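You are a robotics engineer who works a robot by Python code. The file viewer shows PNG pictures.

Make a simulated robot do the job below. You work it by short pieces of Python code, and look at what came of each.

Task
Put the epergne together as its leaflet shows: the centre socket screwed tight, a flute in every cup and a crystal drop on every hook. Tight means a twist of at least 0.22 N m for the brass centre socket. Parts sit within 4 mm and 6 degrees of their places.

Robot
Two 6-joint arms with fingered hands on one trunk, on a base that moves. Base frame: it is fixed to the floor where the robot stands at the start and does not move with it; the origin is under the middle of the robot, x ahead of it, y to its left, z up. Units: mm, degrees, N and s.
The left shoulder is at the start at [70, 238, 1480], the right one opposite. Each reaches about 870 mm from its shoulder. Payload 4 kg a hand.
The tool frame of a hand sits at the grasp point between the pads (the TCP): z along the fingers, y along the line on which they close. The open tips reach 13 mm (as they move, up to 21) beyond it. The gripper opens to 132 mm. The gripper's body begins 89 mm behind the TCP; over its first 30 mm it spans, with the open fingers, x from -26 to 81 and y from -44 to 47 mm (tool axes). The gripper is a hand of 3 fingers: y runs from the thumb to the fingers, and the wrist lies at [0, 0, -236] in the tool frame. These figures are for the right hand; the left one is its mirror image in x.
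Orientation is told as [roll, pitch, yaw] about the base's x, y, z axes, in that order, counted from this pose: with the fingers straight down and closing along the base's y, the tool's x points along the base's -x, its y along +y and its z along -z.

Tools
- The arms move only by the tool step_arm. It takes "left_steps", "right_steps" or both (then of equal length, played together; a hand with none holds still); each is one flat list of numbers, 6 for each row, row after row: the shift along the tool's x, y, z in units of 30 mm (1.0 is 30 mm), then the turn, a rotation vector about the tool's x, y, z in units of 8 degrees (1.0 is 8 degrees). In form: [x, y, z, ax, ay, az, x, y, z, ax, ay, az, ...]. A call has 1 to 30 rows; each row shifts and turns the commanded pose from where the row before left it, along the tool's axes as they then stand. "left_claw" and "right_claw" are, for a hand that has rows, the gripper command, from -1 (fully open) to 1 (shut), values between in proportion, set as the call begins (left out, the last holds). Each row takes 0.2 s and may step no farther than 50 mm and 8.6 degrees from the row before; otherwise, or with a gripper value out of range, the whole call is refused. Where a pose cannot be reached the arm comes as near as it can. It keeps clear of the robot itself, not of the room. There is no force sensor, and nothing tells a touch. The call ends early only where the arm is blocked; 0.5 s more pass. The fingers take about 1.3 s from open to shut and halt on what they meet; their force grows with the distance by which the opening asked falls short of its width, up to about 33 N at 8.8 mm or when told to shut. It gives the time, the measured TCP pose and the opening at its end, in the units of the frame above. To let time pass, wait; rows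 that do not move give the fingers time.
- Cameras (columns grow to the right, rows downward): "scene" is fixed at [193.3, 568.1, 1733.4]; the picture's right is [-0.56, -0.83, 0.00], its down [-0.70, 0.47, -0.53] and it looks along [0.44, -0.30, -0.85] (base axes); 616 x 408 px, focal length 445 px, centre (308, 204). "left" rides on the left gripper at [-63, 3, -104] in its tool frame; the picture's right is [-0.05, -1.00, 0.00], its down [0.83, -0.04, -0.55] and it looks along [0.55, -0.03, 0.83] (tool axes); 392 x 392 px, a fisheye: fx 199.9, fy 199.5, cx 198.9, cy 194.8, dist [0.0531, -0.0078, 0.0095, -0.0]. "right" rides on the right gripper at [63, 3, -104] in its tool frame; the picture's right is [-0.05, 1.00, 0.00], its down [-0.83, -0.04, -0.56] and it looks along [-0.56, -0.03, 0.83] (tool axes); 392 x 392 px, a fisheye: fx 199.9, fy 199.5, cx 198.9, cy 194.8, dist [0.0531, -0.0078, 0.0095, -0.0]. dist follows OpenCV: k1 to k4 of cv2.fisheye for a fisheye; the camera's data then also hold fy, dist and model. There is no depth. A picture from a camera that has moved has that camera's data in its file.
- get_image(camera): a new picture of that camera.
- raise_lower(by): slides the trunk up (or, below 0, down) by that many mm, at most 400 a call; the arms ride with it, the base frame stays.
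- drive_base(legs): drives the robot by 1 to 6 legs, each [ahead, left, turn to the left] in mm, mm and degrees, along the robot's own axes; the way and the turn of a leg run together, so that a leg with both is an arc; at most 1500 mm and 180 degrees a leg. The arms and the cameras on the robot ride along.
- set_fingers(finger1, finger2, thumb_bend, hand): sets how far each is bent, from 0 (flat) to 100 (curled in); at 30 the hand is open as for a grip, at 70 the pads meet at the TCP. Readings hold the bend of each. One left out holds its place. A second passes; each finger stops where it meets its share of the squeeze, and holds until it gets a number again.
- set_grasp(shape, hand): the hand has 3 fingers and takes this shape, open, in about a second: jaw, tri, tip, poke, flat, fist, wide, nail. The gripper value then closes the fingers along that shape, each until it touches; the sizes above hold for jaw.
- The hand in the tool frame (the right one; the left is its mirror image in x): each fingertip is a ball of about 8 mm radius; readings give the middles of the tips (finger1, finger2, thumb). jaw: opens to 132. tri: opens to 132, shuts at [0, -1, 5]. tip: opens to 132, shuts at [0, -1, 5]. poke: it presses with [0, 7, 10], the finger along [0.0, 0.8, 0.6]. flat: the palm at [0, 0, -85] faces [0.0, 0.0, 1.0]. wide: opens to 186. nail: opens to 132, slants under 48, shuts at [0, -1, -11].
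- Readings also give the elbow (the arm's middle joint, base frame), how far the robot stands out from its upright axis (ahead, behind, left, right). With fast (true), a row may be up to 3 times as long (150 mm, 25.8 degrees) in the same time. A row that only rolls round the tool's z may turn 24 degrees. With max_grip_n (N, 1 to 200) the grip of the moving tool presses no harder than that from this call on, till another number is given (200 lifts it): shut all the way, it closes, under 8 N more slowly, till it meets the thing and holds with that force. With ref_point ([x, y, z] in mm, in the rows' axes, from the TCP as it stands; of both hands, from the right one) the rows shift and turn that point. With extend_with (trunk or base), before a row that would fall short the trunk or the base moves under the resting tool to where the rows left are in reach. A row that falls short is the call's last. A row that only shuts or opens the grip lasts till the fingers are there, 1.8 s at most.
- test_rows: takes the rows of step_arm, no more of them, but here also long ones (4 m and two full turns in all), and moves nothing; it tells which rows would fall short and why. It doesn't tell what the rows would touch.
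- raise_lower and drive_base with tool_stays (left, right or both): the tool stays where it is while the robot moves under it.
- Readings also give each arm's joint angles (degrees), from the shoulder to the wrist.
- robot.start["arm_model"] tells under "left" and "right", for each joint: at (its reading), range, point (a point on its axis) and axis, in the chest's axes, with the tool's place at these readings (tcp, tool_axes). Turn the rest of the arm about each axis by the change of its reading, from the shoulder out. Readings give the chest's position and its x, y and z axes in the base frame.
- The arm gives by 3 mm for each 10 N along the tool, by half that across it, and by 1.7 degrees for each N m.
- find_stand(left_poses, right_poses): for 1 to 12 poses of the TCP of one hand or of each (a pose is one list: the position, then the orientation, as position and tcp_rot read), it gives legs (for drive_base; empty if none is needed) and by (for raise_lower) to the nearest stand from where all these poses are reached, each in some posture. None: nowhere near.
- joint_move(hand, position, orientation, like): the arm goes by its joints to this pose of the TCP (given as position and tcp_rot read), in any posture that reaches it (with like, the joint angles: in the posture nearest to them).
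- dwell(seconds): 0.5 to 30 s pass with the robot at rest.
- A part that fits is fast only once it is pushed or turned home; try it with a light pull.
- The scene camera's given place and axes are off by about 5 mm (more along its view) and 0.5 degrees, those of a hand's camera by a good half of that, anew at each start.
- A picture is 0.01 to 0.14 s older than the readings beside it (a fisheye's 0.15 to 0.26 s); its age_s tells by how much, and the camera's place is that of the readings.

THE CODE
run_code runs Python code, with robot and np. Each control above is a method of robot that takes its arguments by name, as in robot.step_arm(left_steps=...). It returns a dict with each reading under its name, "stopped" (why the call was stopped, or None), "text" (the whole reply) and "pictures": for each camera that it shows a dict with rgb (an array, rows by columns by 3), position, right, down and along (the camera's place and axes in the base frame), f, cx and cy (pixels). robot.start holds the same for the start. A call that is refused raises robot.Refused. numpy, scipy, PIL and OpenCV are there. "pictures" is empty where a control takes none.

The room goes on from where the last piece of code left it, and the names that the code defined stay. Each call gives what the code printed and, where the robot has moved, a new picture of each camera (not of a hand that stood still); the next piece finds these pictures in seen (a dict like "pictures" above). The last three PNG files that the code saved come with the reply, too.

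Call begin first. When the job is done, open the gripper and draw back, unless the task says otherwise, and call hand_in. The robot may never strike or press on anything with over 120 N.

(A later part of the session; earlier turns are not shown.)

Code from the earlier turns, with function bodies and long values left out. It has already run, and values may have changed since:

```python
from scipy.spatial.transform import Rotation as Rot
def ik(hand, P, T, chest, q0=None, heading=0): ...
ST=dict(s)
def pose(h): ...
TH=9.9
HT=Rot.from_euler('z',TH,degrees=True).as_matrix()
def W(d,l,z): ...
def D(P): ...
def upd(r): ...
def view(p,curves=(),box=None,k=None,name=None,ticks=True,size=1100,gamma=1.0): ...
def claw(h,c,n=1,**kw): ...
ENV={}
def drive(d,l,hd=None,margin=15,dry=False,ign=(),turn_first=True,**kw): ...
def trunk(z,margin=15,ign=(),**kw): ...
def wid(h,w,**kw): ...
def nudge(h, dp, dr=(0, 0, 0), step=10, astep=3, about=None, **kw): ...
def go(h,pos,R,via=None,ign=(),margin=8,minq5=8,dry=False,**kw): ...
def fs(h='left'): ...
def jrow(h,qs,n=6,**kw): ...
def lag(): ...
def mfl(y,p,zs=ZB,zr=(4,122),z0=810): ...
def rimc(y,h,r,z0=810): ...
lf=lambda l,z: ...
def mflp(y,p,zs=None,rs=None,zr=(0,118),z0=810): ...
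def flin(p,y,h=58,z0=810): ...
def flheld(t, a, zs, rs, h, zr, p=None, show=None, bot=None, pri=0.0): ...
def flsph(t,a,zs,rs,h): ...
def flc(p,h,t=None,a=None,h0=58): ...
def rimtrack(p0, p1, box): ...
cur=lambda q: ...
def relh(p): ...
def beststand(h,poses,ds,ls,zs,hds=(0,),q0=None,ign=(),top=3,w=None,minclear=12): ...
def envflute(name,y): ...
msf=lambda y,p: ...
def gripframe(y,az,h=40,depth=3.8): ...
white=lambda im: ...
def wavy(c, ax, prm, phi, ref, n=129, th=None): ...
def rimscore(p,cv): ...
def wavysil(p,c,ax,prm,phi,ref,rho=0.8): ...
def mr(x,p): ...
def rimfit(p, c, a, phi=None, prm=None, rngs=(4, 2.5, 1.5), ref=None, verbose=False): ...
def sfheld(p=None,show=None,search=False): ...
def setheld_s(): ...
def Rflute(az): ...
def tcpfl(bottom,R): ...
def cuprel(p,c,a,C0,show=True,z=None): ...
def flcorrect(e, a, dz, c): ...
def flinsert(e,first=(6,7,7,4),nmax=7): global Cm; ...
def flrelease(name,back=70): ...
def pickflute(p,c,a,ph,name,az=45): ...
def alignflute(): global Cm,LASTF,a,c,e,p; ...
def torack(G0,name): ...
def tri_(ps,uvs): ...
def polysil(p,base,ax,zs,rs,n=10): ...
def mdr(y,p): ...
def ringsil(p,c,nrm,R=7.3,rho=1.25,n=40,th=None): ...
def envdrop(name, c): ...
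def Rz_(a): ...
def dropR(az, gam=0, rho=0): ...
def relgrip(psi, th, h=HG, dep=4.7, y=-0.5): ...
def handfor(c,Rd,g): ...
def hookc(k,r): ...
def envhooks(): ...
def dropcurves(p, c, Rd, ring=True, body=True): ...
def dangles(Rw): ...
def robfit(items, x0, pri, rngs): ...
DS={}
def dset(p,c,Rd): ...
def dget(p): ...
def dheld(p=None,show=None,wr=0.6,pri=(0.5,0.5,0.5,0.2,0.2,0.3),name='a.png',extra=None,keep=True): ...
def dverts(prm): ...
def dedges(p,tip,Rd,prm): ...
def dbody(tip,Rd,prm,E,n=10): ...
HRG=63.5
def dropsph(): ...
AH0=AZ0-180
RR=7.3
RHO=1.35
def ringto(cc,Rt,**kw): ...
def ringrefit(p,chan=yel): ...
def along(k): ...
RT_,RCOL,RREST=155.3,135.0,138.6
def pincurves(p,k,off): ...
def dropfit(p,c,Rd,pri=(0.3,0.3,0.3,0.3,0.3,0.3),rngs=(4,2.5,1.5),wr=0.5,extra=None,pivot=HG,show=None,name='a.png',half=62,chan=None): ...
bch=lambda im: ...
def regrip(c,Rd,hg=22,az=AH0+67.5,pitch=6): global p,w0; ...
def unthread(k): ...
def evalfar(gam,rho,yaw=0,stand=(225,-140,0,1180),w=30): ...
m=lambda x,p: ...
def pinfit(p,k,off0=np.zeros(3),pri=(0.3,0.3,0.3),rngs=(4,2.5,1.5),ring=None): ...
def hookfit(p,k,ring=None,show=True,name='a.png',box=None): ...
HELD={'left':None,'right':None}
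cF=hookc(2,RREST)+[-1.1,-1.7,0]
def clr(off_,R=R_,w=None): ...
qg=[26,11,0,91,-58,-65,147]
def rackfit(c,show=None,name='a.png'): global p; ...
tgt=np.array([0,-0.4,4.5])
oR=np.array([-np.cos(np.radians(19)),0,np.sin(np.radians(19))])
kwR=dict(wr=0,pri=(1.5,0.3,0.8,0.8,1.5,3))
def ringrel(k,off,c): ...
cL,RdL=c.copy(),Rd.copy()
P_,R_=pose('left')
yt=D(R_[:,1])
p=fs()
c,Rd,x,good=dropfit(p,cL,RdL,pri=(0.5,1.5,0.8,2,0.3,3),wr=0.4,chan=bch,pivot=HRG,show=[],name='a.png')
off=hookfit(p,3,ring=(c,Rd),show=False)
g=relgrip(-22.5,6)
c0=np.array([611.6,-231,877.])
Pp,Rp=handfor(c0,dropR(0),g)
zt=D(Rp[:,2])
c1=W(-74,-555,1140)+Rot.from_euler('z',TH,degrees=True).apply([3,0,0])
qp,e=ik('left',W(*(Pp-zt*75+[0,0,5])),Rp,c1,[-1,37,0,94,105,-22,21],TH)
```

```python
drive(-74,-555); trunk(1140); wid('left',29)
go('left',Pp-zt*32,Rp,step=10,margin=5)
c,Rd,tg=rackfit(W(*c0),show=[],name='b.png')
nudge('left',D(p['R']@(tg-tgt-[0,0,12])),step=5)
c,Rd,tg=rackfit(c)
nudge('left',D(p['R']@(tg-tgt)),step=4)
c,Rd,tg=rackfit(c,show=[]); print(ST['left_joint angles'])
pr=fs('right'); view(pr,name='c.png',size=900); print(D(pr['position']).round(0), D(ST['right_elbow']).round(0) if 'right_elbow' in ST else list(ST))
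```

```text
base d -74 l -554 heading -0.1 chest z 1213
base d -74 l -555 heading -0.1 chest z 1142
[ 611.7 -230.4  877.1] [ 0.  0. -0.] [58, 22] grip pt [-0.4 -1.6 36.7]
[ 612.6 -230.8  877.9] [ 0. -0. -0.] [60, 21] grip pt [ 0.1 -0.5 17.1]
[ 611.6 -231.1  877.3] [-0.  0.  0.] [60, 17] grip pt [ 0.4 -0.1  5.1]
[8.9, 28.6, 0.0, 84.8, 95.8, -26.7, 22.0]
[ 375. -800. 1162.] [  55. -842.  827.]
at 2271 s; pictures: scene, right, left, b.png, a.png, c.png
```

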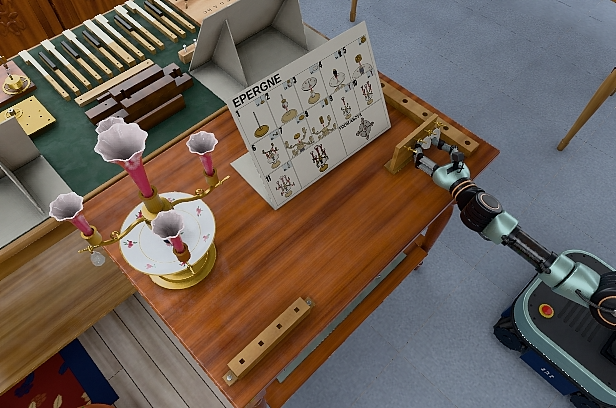

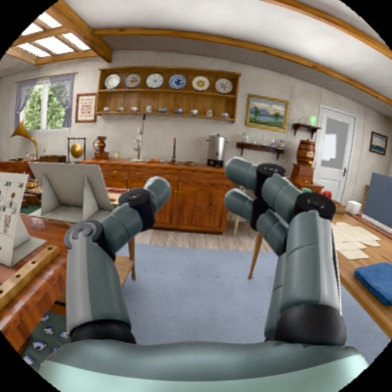

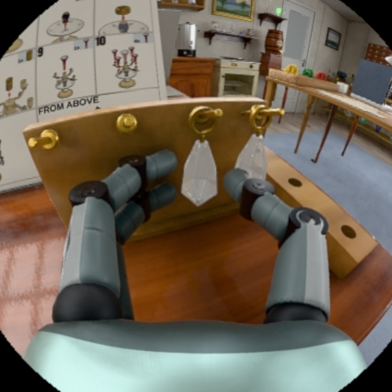

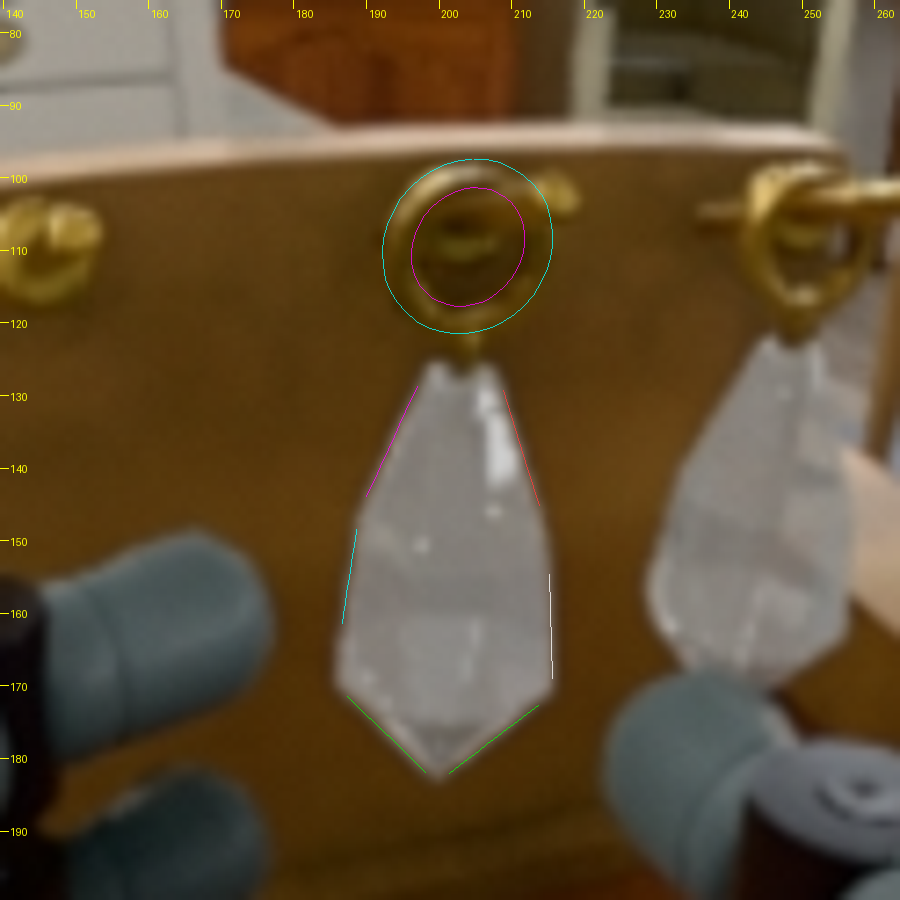

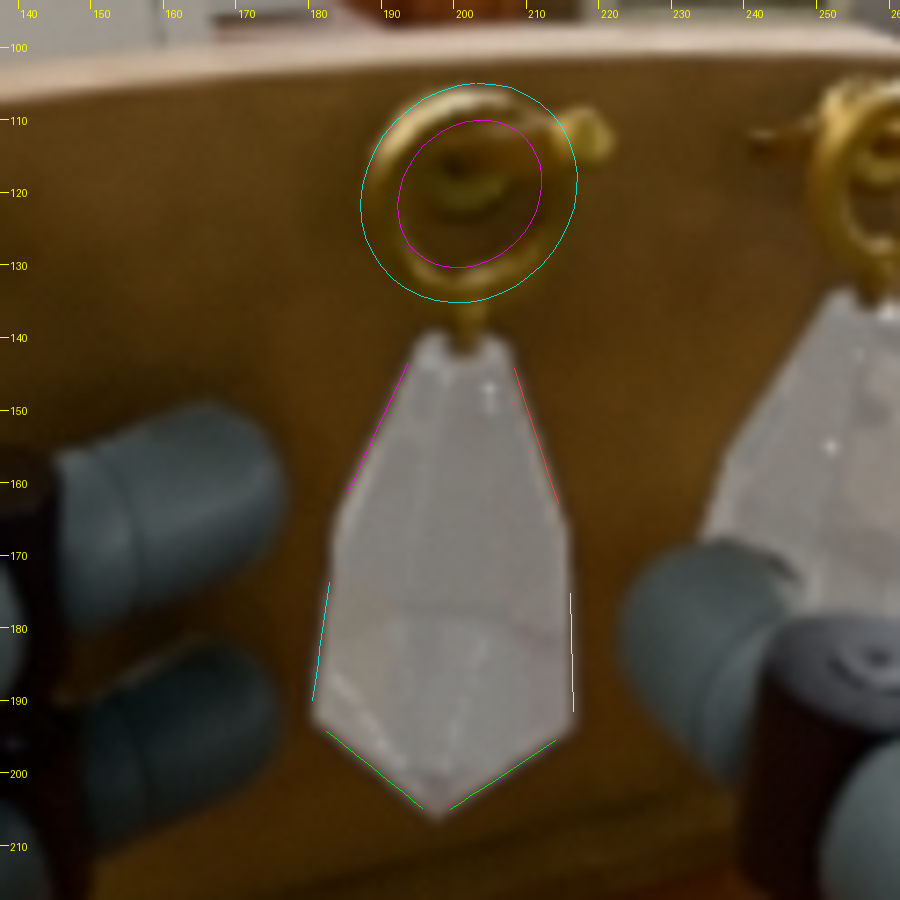

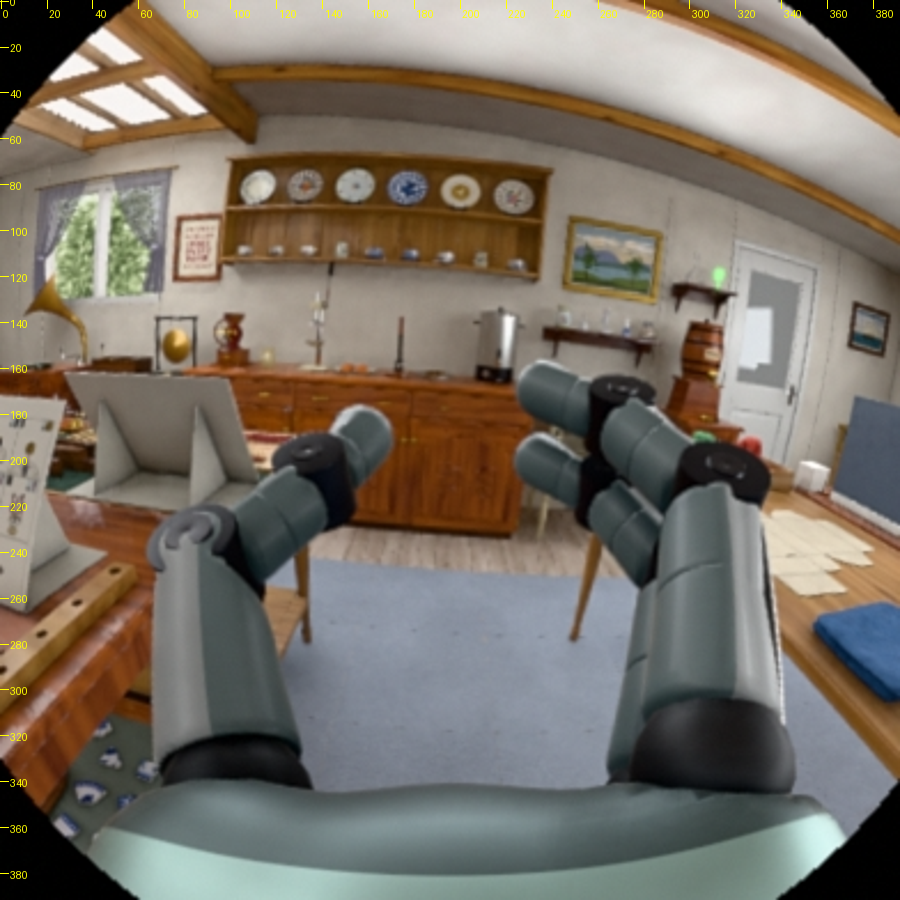

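```python
dset(p,c,Rd)
claw('left',1.0,max_grip_n=4); w0=ST['left_width']; print(w0,ST['left_fingertips'])
p,c,Rd=dheld(wr=0,pri=(0.8,0.3,0.8,1,0.3,3))
assert 13.5<w0<18.5
wid('left',12.6,max_grip_n=12); print(ST['left_width'],ST['left_fingertips'])
p,c,Rd=dheld(show=[],wr=0,pri=(0.8,0.3,0.8,1,0.3,3),name='c.png')
nudge('left',oR*1.0+[0,0,4.2],step=2); dheld(show=[],name='b.png',**kwR)
nudge('left',oR*10,step=3.5); dheld(**kwR)
nudge('left',oR*22,step=4); p,c,Rd=dheld(show=[],**kwR); print(ST['left_width'])
ENV.pop('drop1'); dropsph()
```

```text
14.2 [[-11.8, 15.5, 6.8], [12.1, 17.4, 5.3], [-0.6, -16.4, 5.2]]
ring [ 610.8 -230.5  877.5] az,gam,rho [ 0.  -1.1  0.7] change [-0.1  1.   0.2  0.7 -1.   0. ] grip pt [0.2 0.8 4.6] good [38, 27]
14.3 [[-11.8, 15.5, 6.8], [12.1, 17.4, 5.3], [0.6, -15.8, 5.3]]
ring [ 610.9 -230.8  877.5] az,gam,rho [ 0. -1.  1.] change [ 0.  -0.  -0.   0.3  0.  -0. ] grip pt [0.3 0.8 4.7] good [38, 27]
ring [ 611.4 -229.9  881.4] az,gam,rho [-0.1 -0.9  1.4] change [-0.  -0.  -0.1  0.4 -0.1 -0. ] grip pt [0.4 0.8 4.7] good [38, 14]
ring [ 599.9 -230.   884.6] az,gam,rho [-0.1 -1.   1.5] change [ 0.  -0.  -0.   0.1 -0.  -0. ] grip pt [0.4 0.7 4.7] good [38, 16]
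ring [ 581.2 -229.8  891.1] az,gam,rho [-0.1 -1.1  1.5] change [ 0.  0. -0.  0. -0. -0.] grip pt [0.4 0.7 4.7] good [37, 20]
14.1
at 2279 s; pictures: scene, left, c.png, b.png, a.png
```

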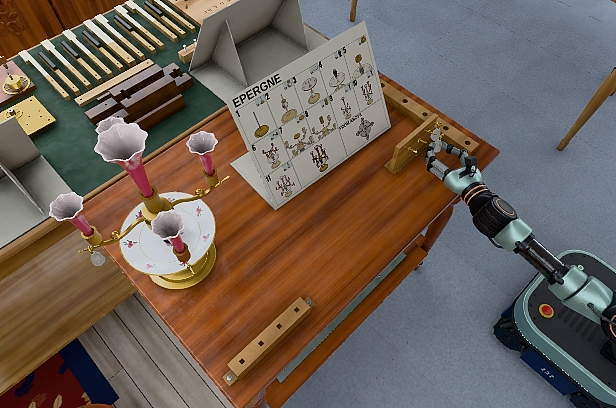

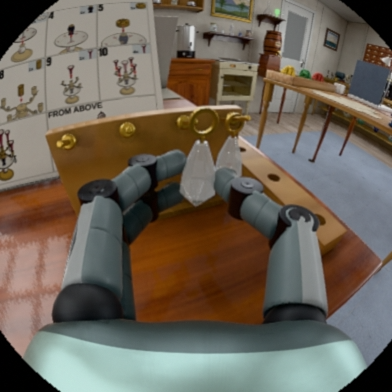

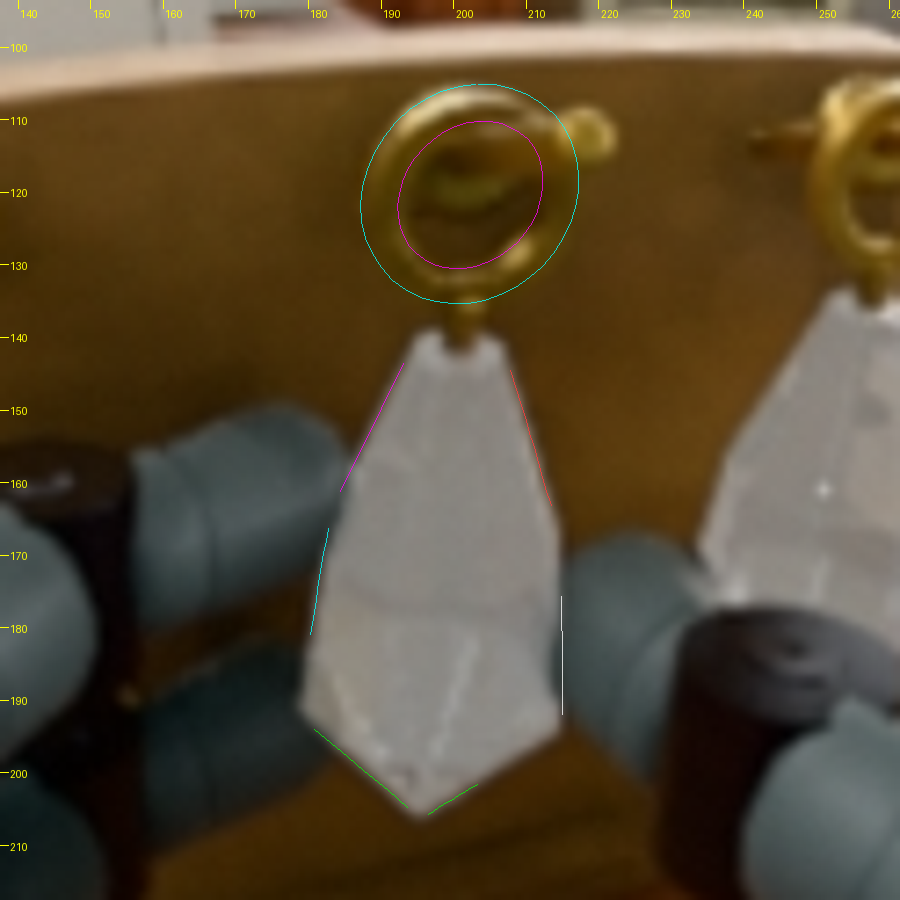

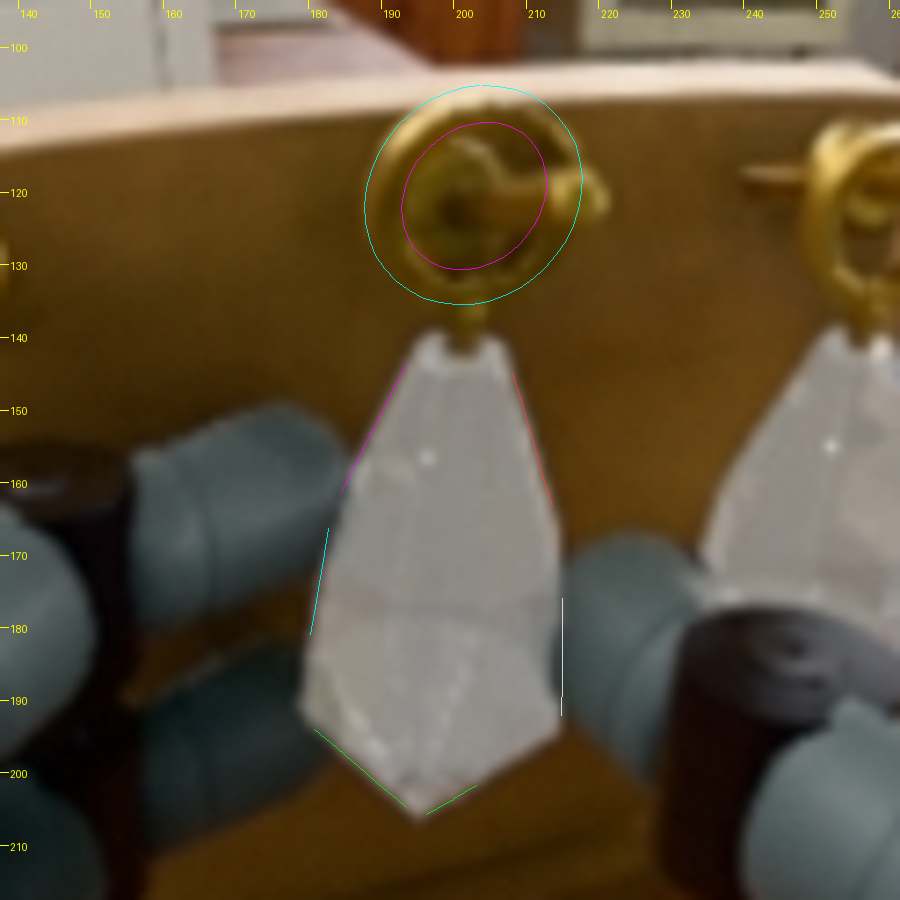

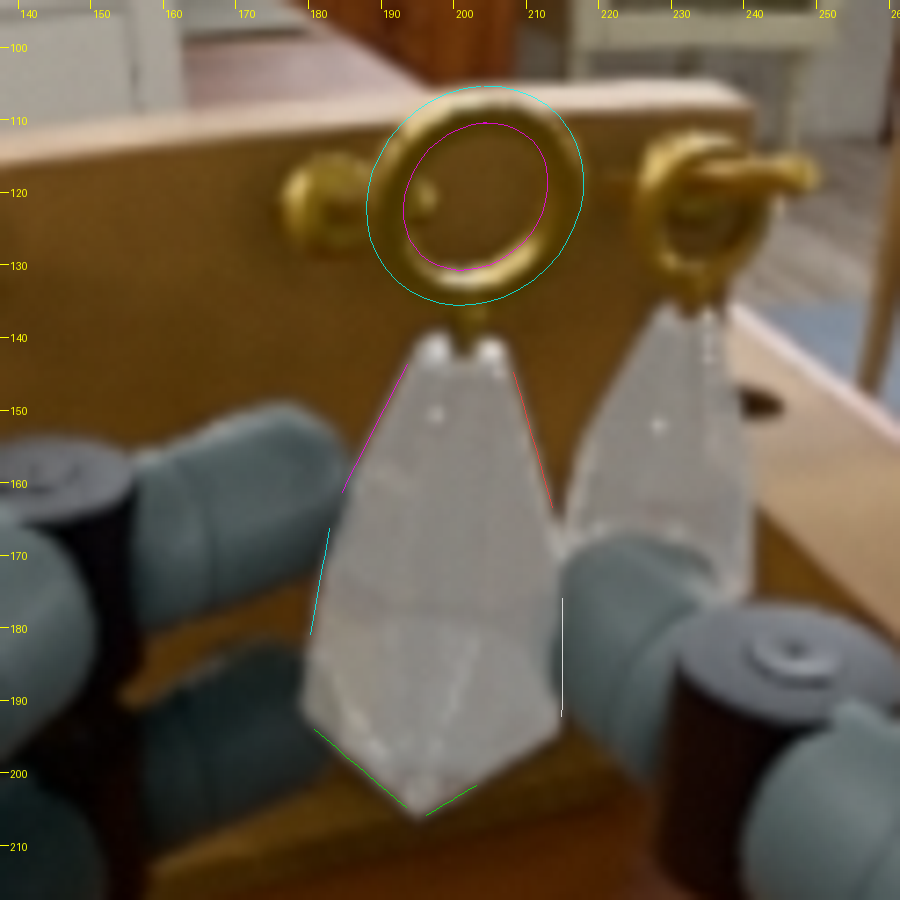

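```python
nudge('left',[-20,5,25],step=6)
trunk(1240)
c,Rd=ringrefit(fs())
RRt=dropR(AH0+90,1,0); g=(DS['c'],DS['R'])
psR=[handfor(hookc(1,r),RRt,g) for r in (215,165,140)]
print([x[0].round(0) for x in psR], D(psR[0][1][:,2]).round(2))
h_=HELD['left']; HELD['left']=None
b=beststand('left',psR,(60,100,140,180),(-400,-360,-320,-280),(1100,1140,1180,1220),(0,),q0=qg,w=30,top=6)
HELD['left']=h_
```

```text
base d -74 l -555 heading -0.1 chest z 1241
ring moved (right, up) [ 0.01 -0.54]
[array([769., 198., 972.]), array([778., 247., 954.]), array([782., 272., 945.])] [ 0.52  0.84 -0.13]
(24.7, (140, -280, 0, 1100), array([ 27.,   8.,   0., 102., -55., -72., 138.]), array([ 26.,  21.,   0.,  94., -46., -68., 146.])) {'table': (19.7, 'arm'), 'm1': (19.8, 'fing'), 'dish': (32.5, 'fing'), 'leaflet': (35.0, 'fing')}
(23.8, (140, -320, 0, 1100), array([ 26.,  16.,   0., 100., -48., -73., 140.]), array([ 26.,  27.,   0.,  91., -40., -66., 148.])) {'m1': (19.8, 'fing'), 'table': (28.1, 'arm'), 'dish': (32.5, 'fing'), 'leaflet': (35.0, 'fing')}
(23.0, (100, -320, 0, 1100), array([ 33.,  14.,   0.,  90., -51., -69., 142.]), array([ 34.,  23.,   0.,  80., -45., -61., 149.])) {'m1': (19.8, 'fing'), 'dish': (32.5, 'fing'), 'leaflet': (35.0, 'fing')}
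(22.6, (100, -280, 0, 1100), array([ 33.,   7.,   0.,  91., -57., -69., 141.]), array([ 33.,  17.,   0.,  83., -50., -64., 148.])) {'m1': (19.8, 'fing'), 'dish': (32.5, 'fing'), 'leaflet': (35.0, 'fing'), 'table': (37.6, 'arm')}
(22.2, (180, -320, 0, 1100), array([ 20.,  20.,   0., 110., -45., -77., 140.]), array([ 19.,  32.,   0., 100., -36., -71., 150.])) {'table': (16.2, 'arm'), 'm1': (19.8, 'fing'), 'dish': (32.5, 'fing'), 'leaflet': (35.0, 'fing')}
(21.6, (100, -360, 0, 1100), array([ 33.,  20.,   0.,  88., -46., -67., 144.]), array([ 35.,  27.,   0.,  75., -41., -58., 150.])) {'m1': (19.8, 'fing'), 'dish': (32.5, 'fing'), 'leaflet': (35.0, 'fing')}
at 2282 s; pictures: scene, right, left
```

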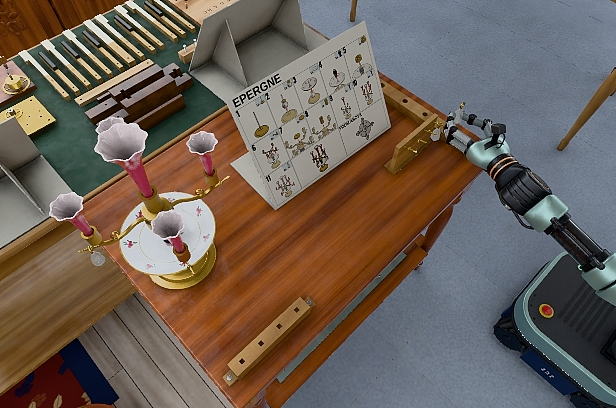

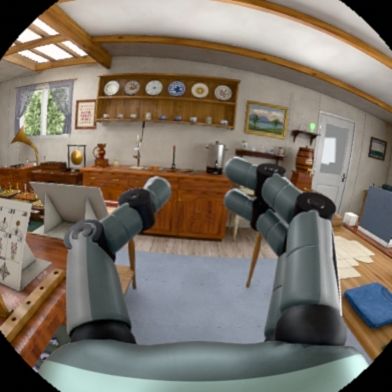

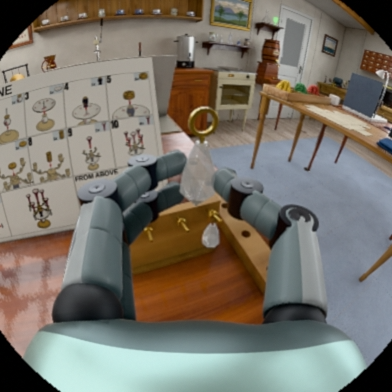

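```python
drive(-50,-310)
c1=W(110,-310,1120)+Rot.from_euler('z',TH,degrees=True).apply([3,0,0])
PR0,RR0=handfor(hookc(1,215),RRt,g)
qR,e=ik('left',W(*PR0),RR0,c1,qg,TH); print(qR.round(0),e,ST['left_joint angles'])
jrow('left',[[8,24,0,105,35,-42,80],list(qR)],dry=True)
jrow('left',[[8,24,0,105,35,-42,80],list(qR)],step=14,astep=3)
print(ST['left_joint angles'],ST['left_width'],D(pose('left')[0]).round(0))
p,c,Rd=dheld(show=[],wr=0.5,pri=(1.5,0.4,0.6,0.8,1.5,3))
```

```text
base d -46 l -313 heading -0.1 chest z 1240
[ 30.  12.   0.  92. -53. -68. 144.] 2.1194059956221497e-12 [-1.8, 39.7, 0.0, 100.7, 91.3, -19.6, 38.7]
err 0.0 minq5 22 dq 9 qend [ 30.  12.   0.  92. -53. -68. 144.] clear {}
[29.1, 13.0, 0.0, 93.1, -52.6, -68.8, 143.5] 14.1 [ 612.  196. 1093.]
ring [ 615.9  200.9 1130. ] az,gam,rho [80.5  0.6  0.9] change [-0.1 -0.5  0.2  1.  -0.1 -0. ] grip pt [0.7 0.3 4.8] good [34, 39]
at 2293 s; pictures: scene, right, left, a.png
```

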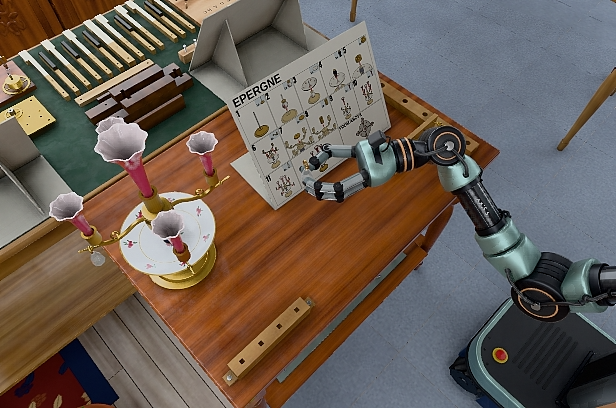

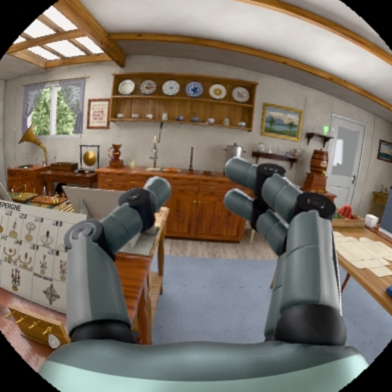

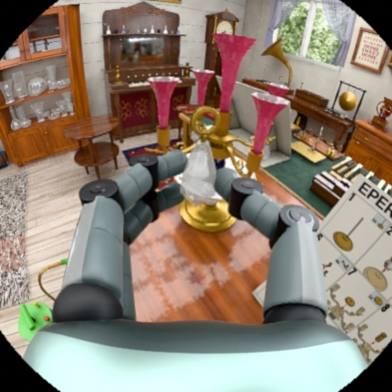

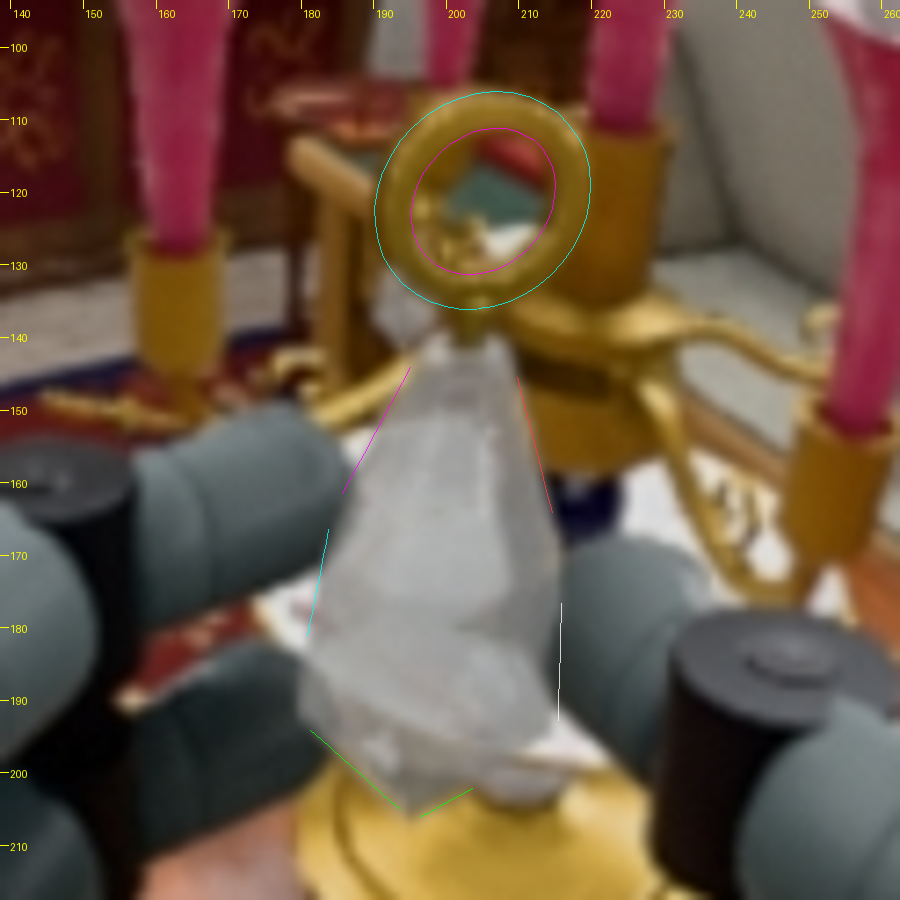

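```python
trunk(1125); drive(105,-310,dry=True); drive(105,-310)
ringto(hookc(1,190),RRt,step=6)
p=fs(); c,Rd=dget(p); off=hookfit(p,1,ring=(c,Rd),box=(190,105,80),name='b.png'); s_,perp=ringrel(1,off,c); print(ST['left_joint angles'])
nudge('left',along(1)*(-9-s_)-perp,step=5)
p=fs(); c,Rd=ringrefit(p); off=hookfit(p,1,ring=(c,Rd),box=(195,105,60)); s_,perp=ringrel(1,off,c)
```

```text
base d -46 l -313 heading -0.2 chest z 1125
base clear 146 {'left': {'m1': (44.8, 'fing', 0), 'table': (56.9, 'arm', 0), 'leaflet': (57.7, 'fing', 0)}, 'right': {}}
base d 103 l -309 heading -0.5 chest z 1124
pin offset [-1.53 -0.81  0.52] radial 1.0 tang -1.4
ring [775.  228.  999.6] past the tip -34.9 perp [ 0.8 -0.5 -1. ]
[29.3, 16.0, 0.0, 88.4, -51.3, -65.8, 148.3]
ring moved (right, up) [ 0.21 -0.16]
pin offset [-0.06  0.14 -0.33] radial -0.1 tang -0.1
ring [778.8 252.1 991. ] past the tip -10.4 perp [-0.6 -0.1 -0.5]
at 2302 s; pictures: scene, right, left, b.png, a.png
```

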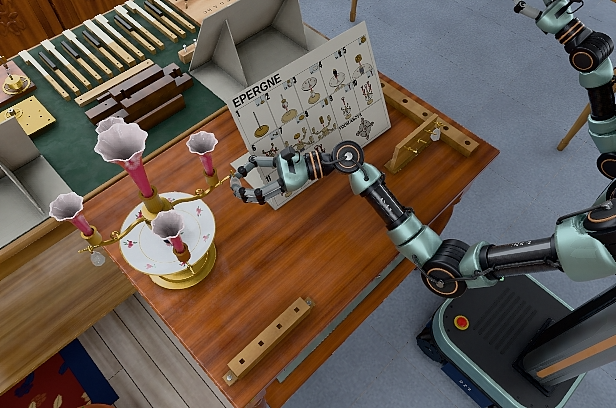

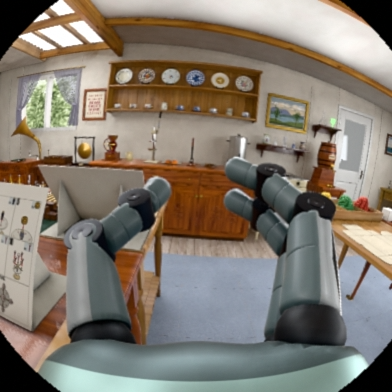

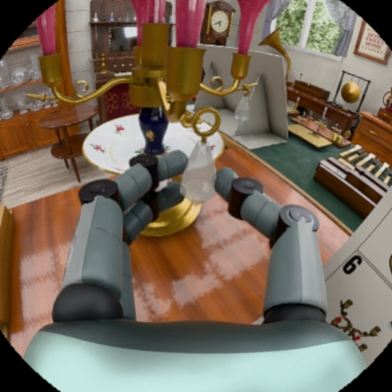

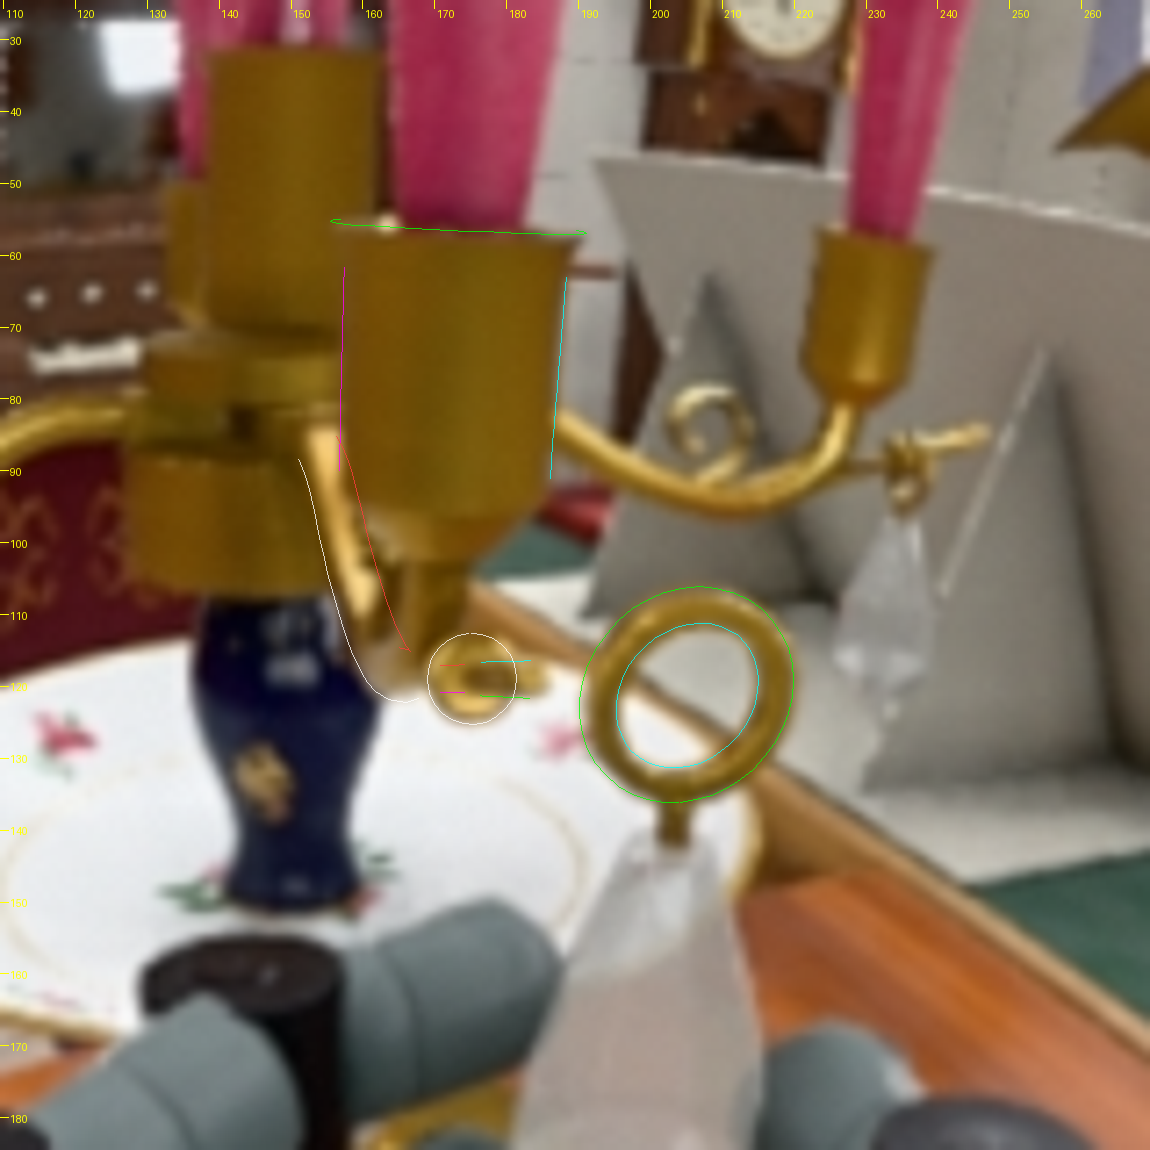

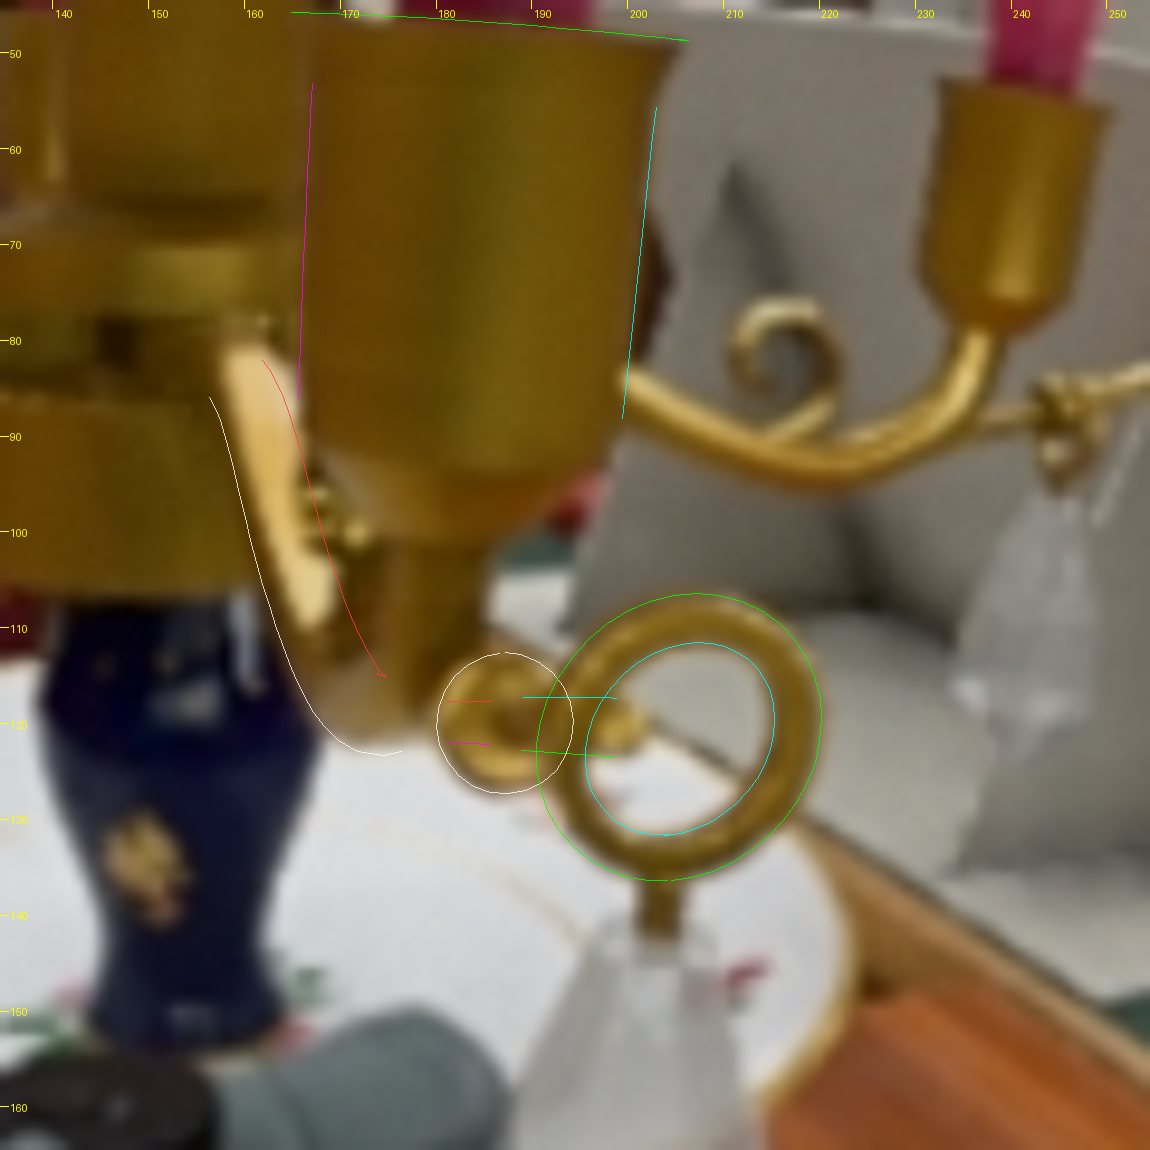

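```python
cc,RR_,x,good=dropfit(p,W(*cF),HT@dropR(AH0+180,2),pri=(0.5,2,0.8,3,0.3,3),wr=0.3,chan=bch,pivot=HRG,show=[],name='c.png',half=25); print('far drop',D(cc).round(1),dangles(RR_),good)
nudge('left',along(1)*(5-s_)-perp,step=3)
p=fs(); c,Rd=ringrefit(p); off=hookfit(p,1,ring=(c,Rd),box=(200,115,45),name='b.png'); s_,perp=ringrel(1,off,c)
if np.linalg.norm(perp)<2.5:
    nudge('left',along(1)*(15-s_)-perp*0.7,step=3)
    p=fs(); c,Rd=dget(p); off=hookfit(p,1,ring=(c,Rd),box=(200,115,45)); s_,perp=ringrel(1,off,c)
```

```text
far drop [941.5 391.  978.5] [170.7   1.8  -0. ] [38, 28]
ring moved (right, up) [-0.07 -0.1 ]
pin offset [-1.27  0.16  0.2 ] radial 0.1 tang -1.3
ring [780.4 267.4 987. ] past the tip 5.7 perp [-0.2  0.1  0.3]
pin offset [-1.39  0.38 -0.23] radial -0.2 tang -1.4
ring [782.5 275.3 983.5] past the tip 14.3 perp [ 0.7 -0.1  0.1]
at 2306 s; pictures: scene, left, c.png, b.png, a.png
```

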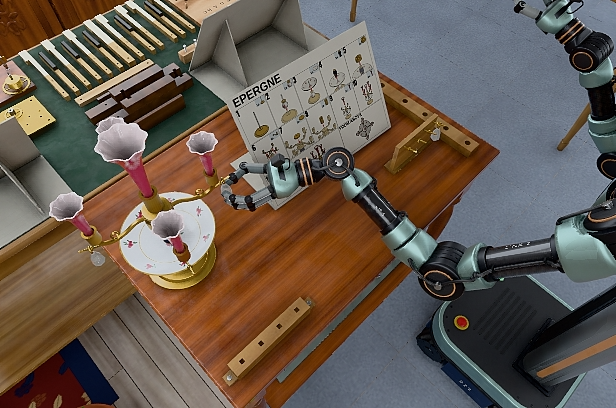

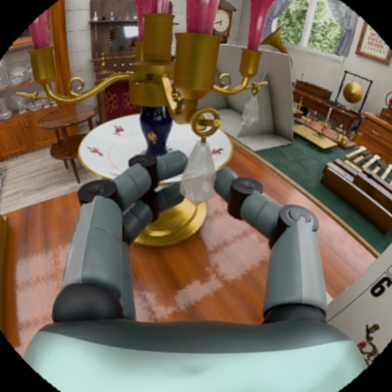

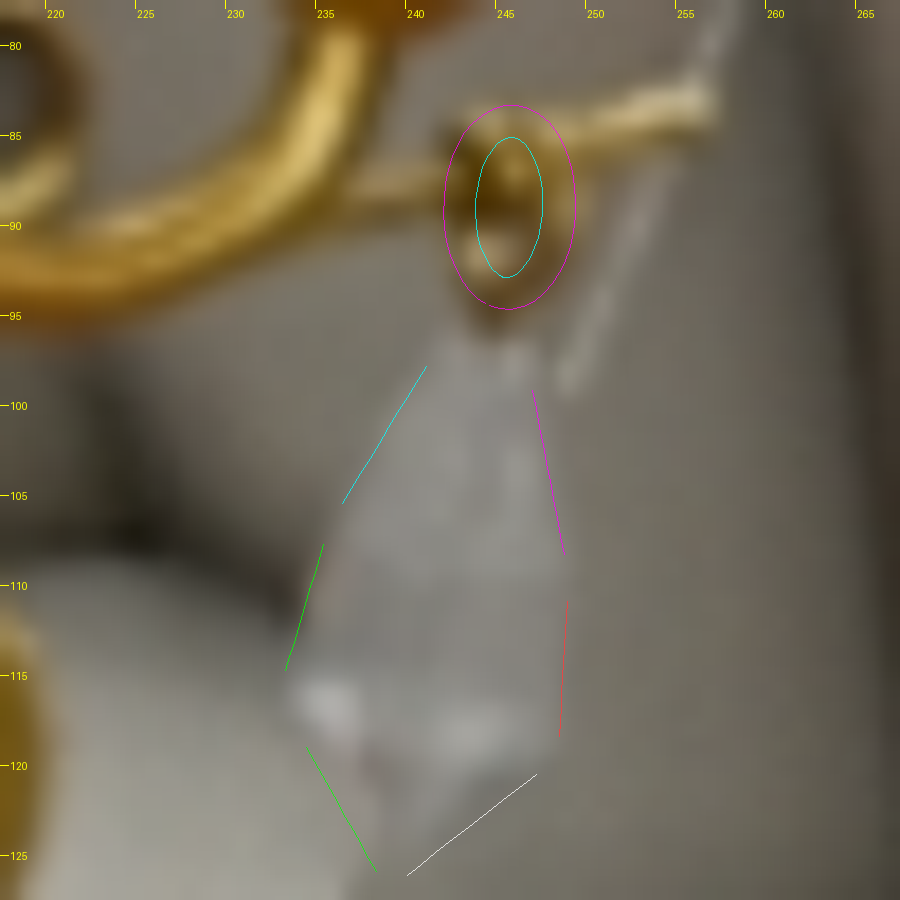

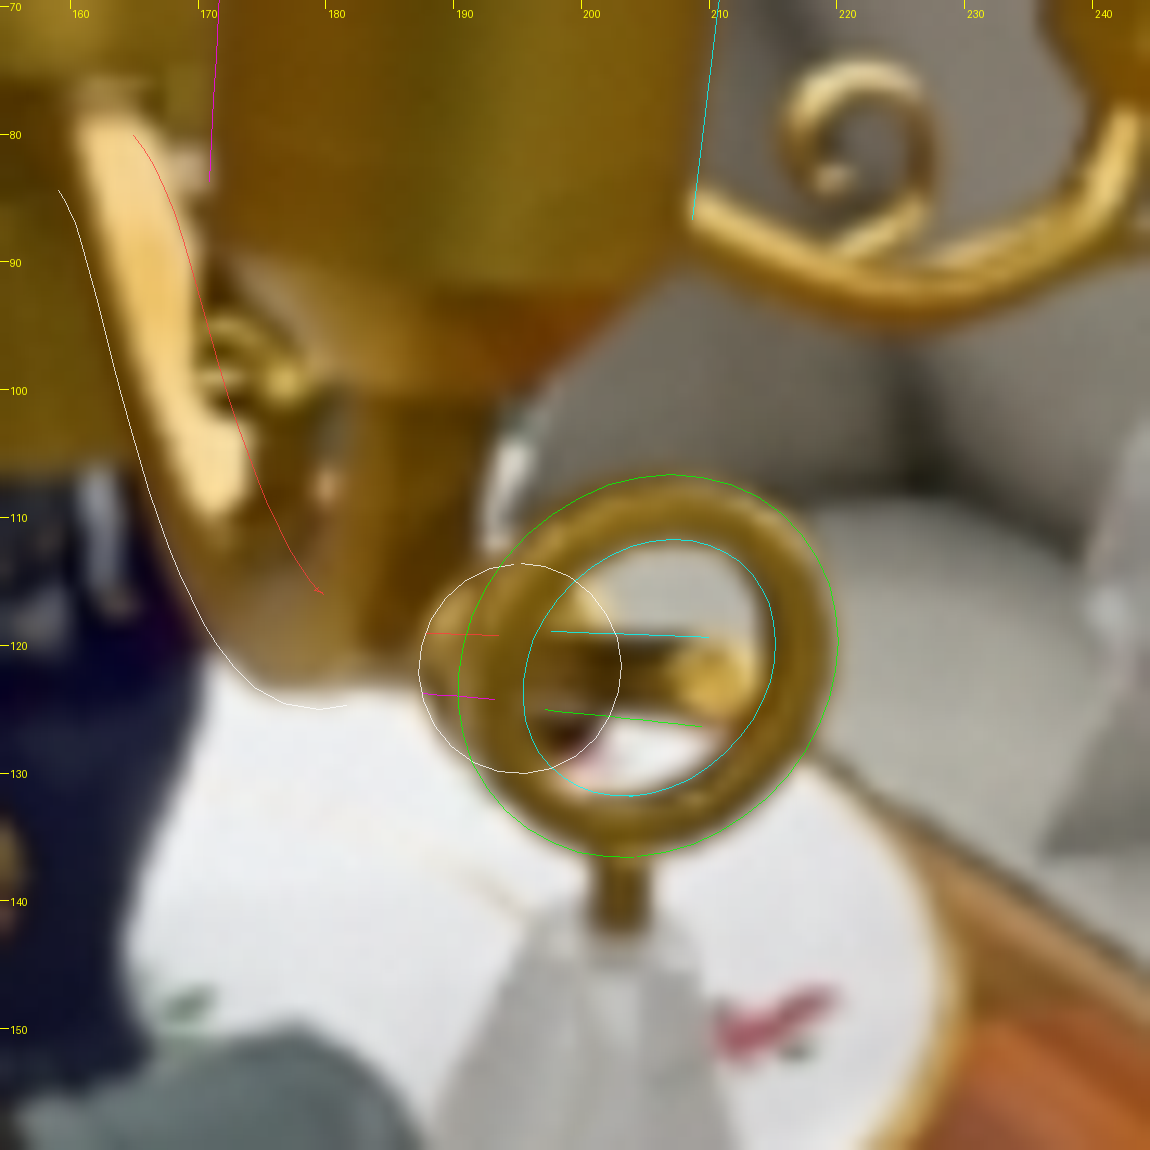

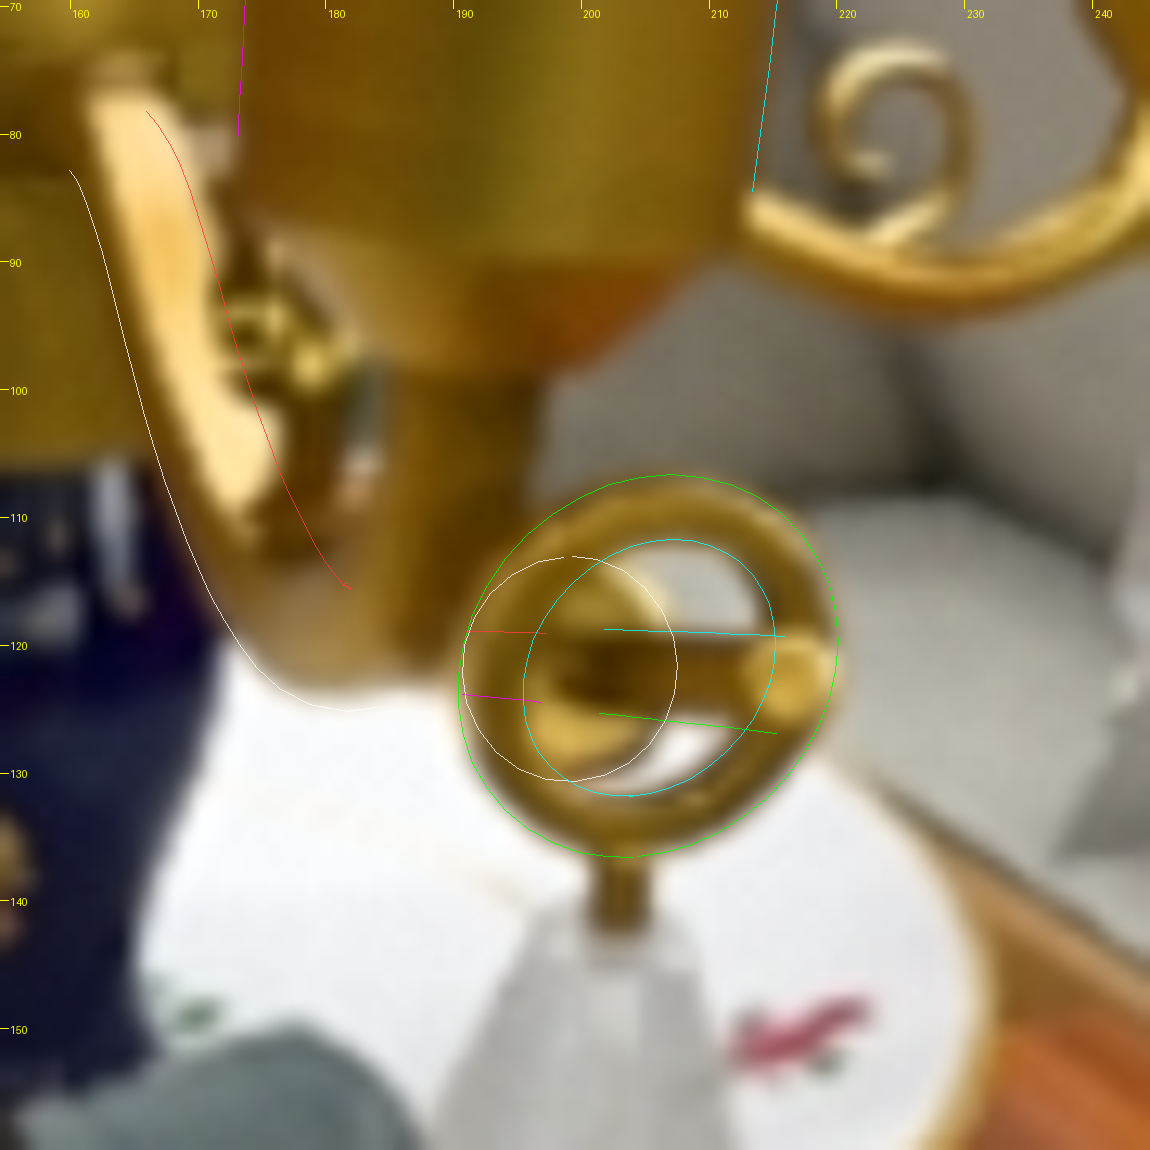

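```python
nudge('left',along(1)*1.2+[-0.5,0,-3.5],step=2)
p=fs(); c,Rd=dget(p); view(p,ringsil(p,c,Rd[:,0],RR,RHO),box=(200,150,62),name='b.png',size=700)
wid('left',21.5); wid('left',32); HELD['left']=None
upd(robot.dwell(seconds=2))
p=fs(); c,Rd,x,good=dropfit(p,W(*(hookc(1,RREST)+off-[0,0,4.5])),HT@dropR(AH0+90,2),pri=(1.5,0.5,0.8,2,1,5),wr=0.4,chan=bch,pivot=HRG,show=[],name='a.png')
print(D(c).round(1),dangles(Rd),good); print('drop in tool',(p['R'].T@(c-(HRG-18)*Rd[:,2]-p['P'])).round(1))
```

```text
[782.8 278.7 977.2] [80.7  1.8 -0.1] [54, 49]
drop in tool [8.7 0.5 7.5]
at 2312 s; pictures: scene, left, b.png, a.png
```

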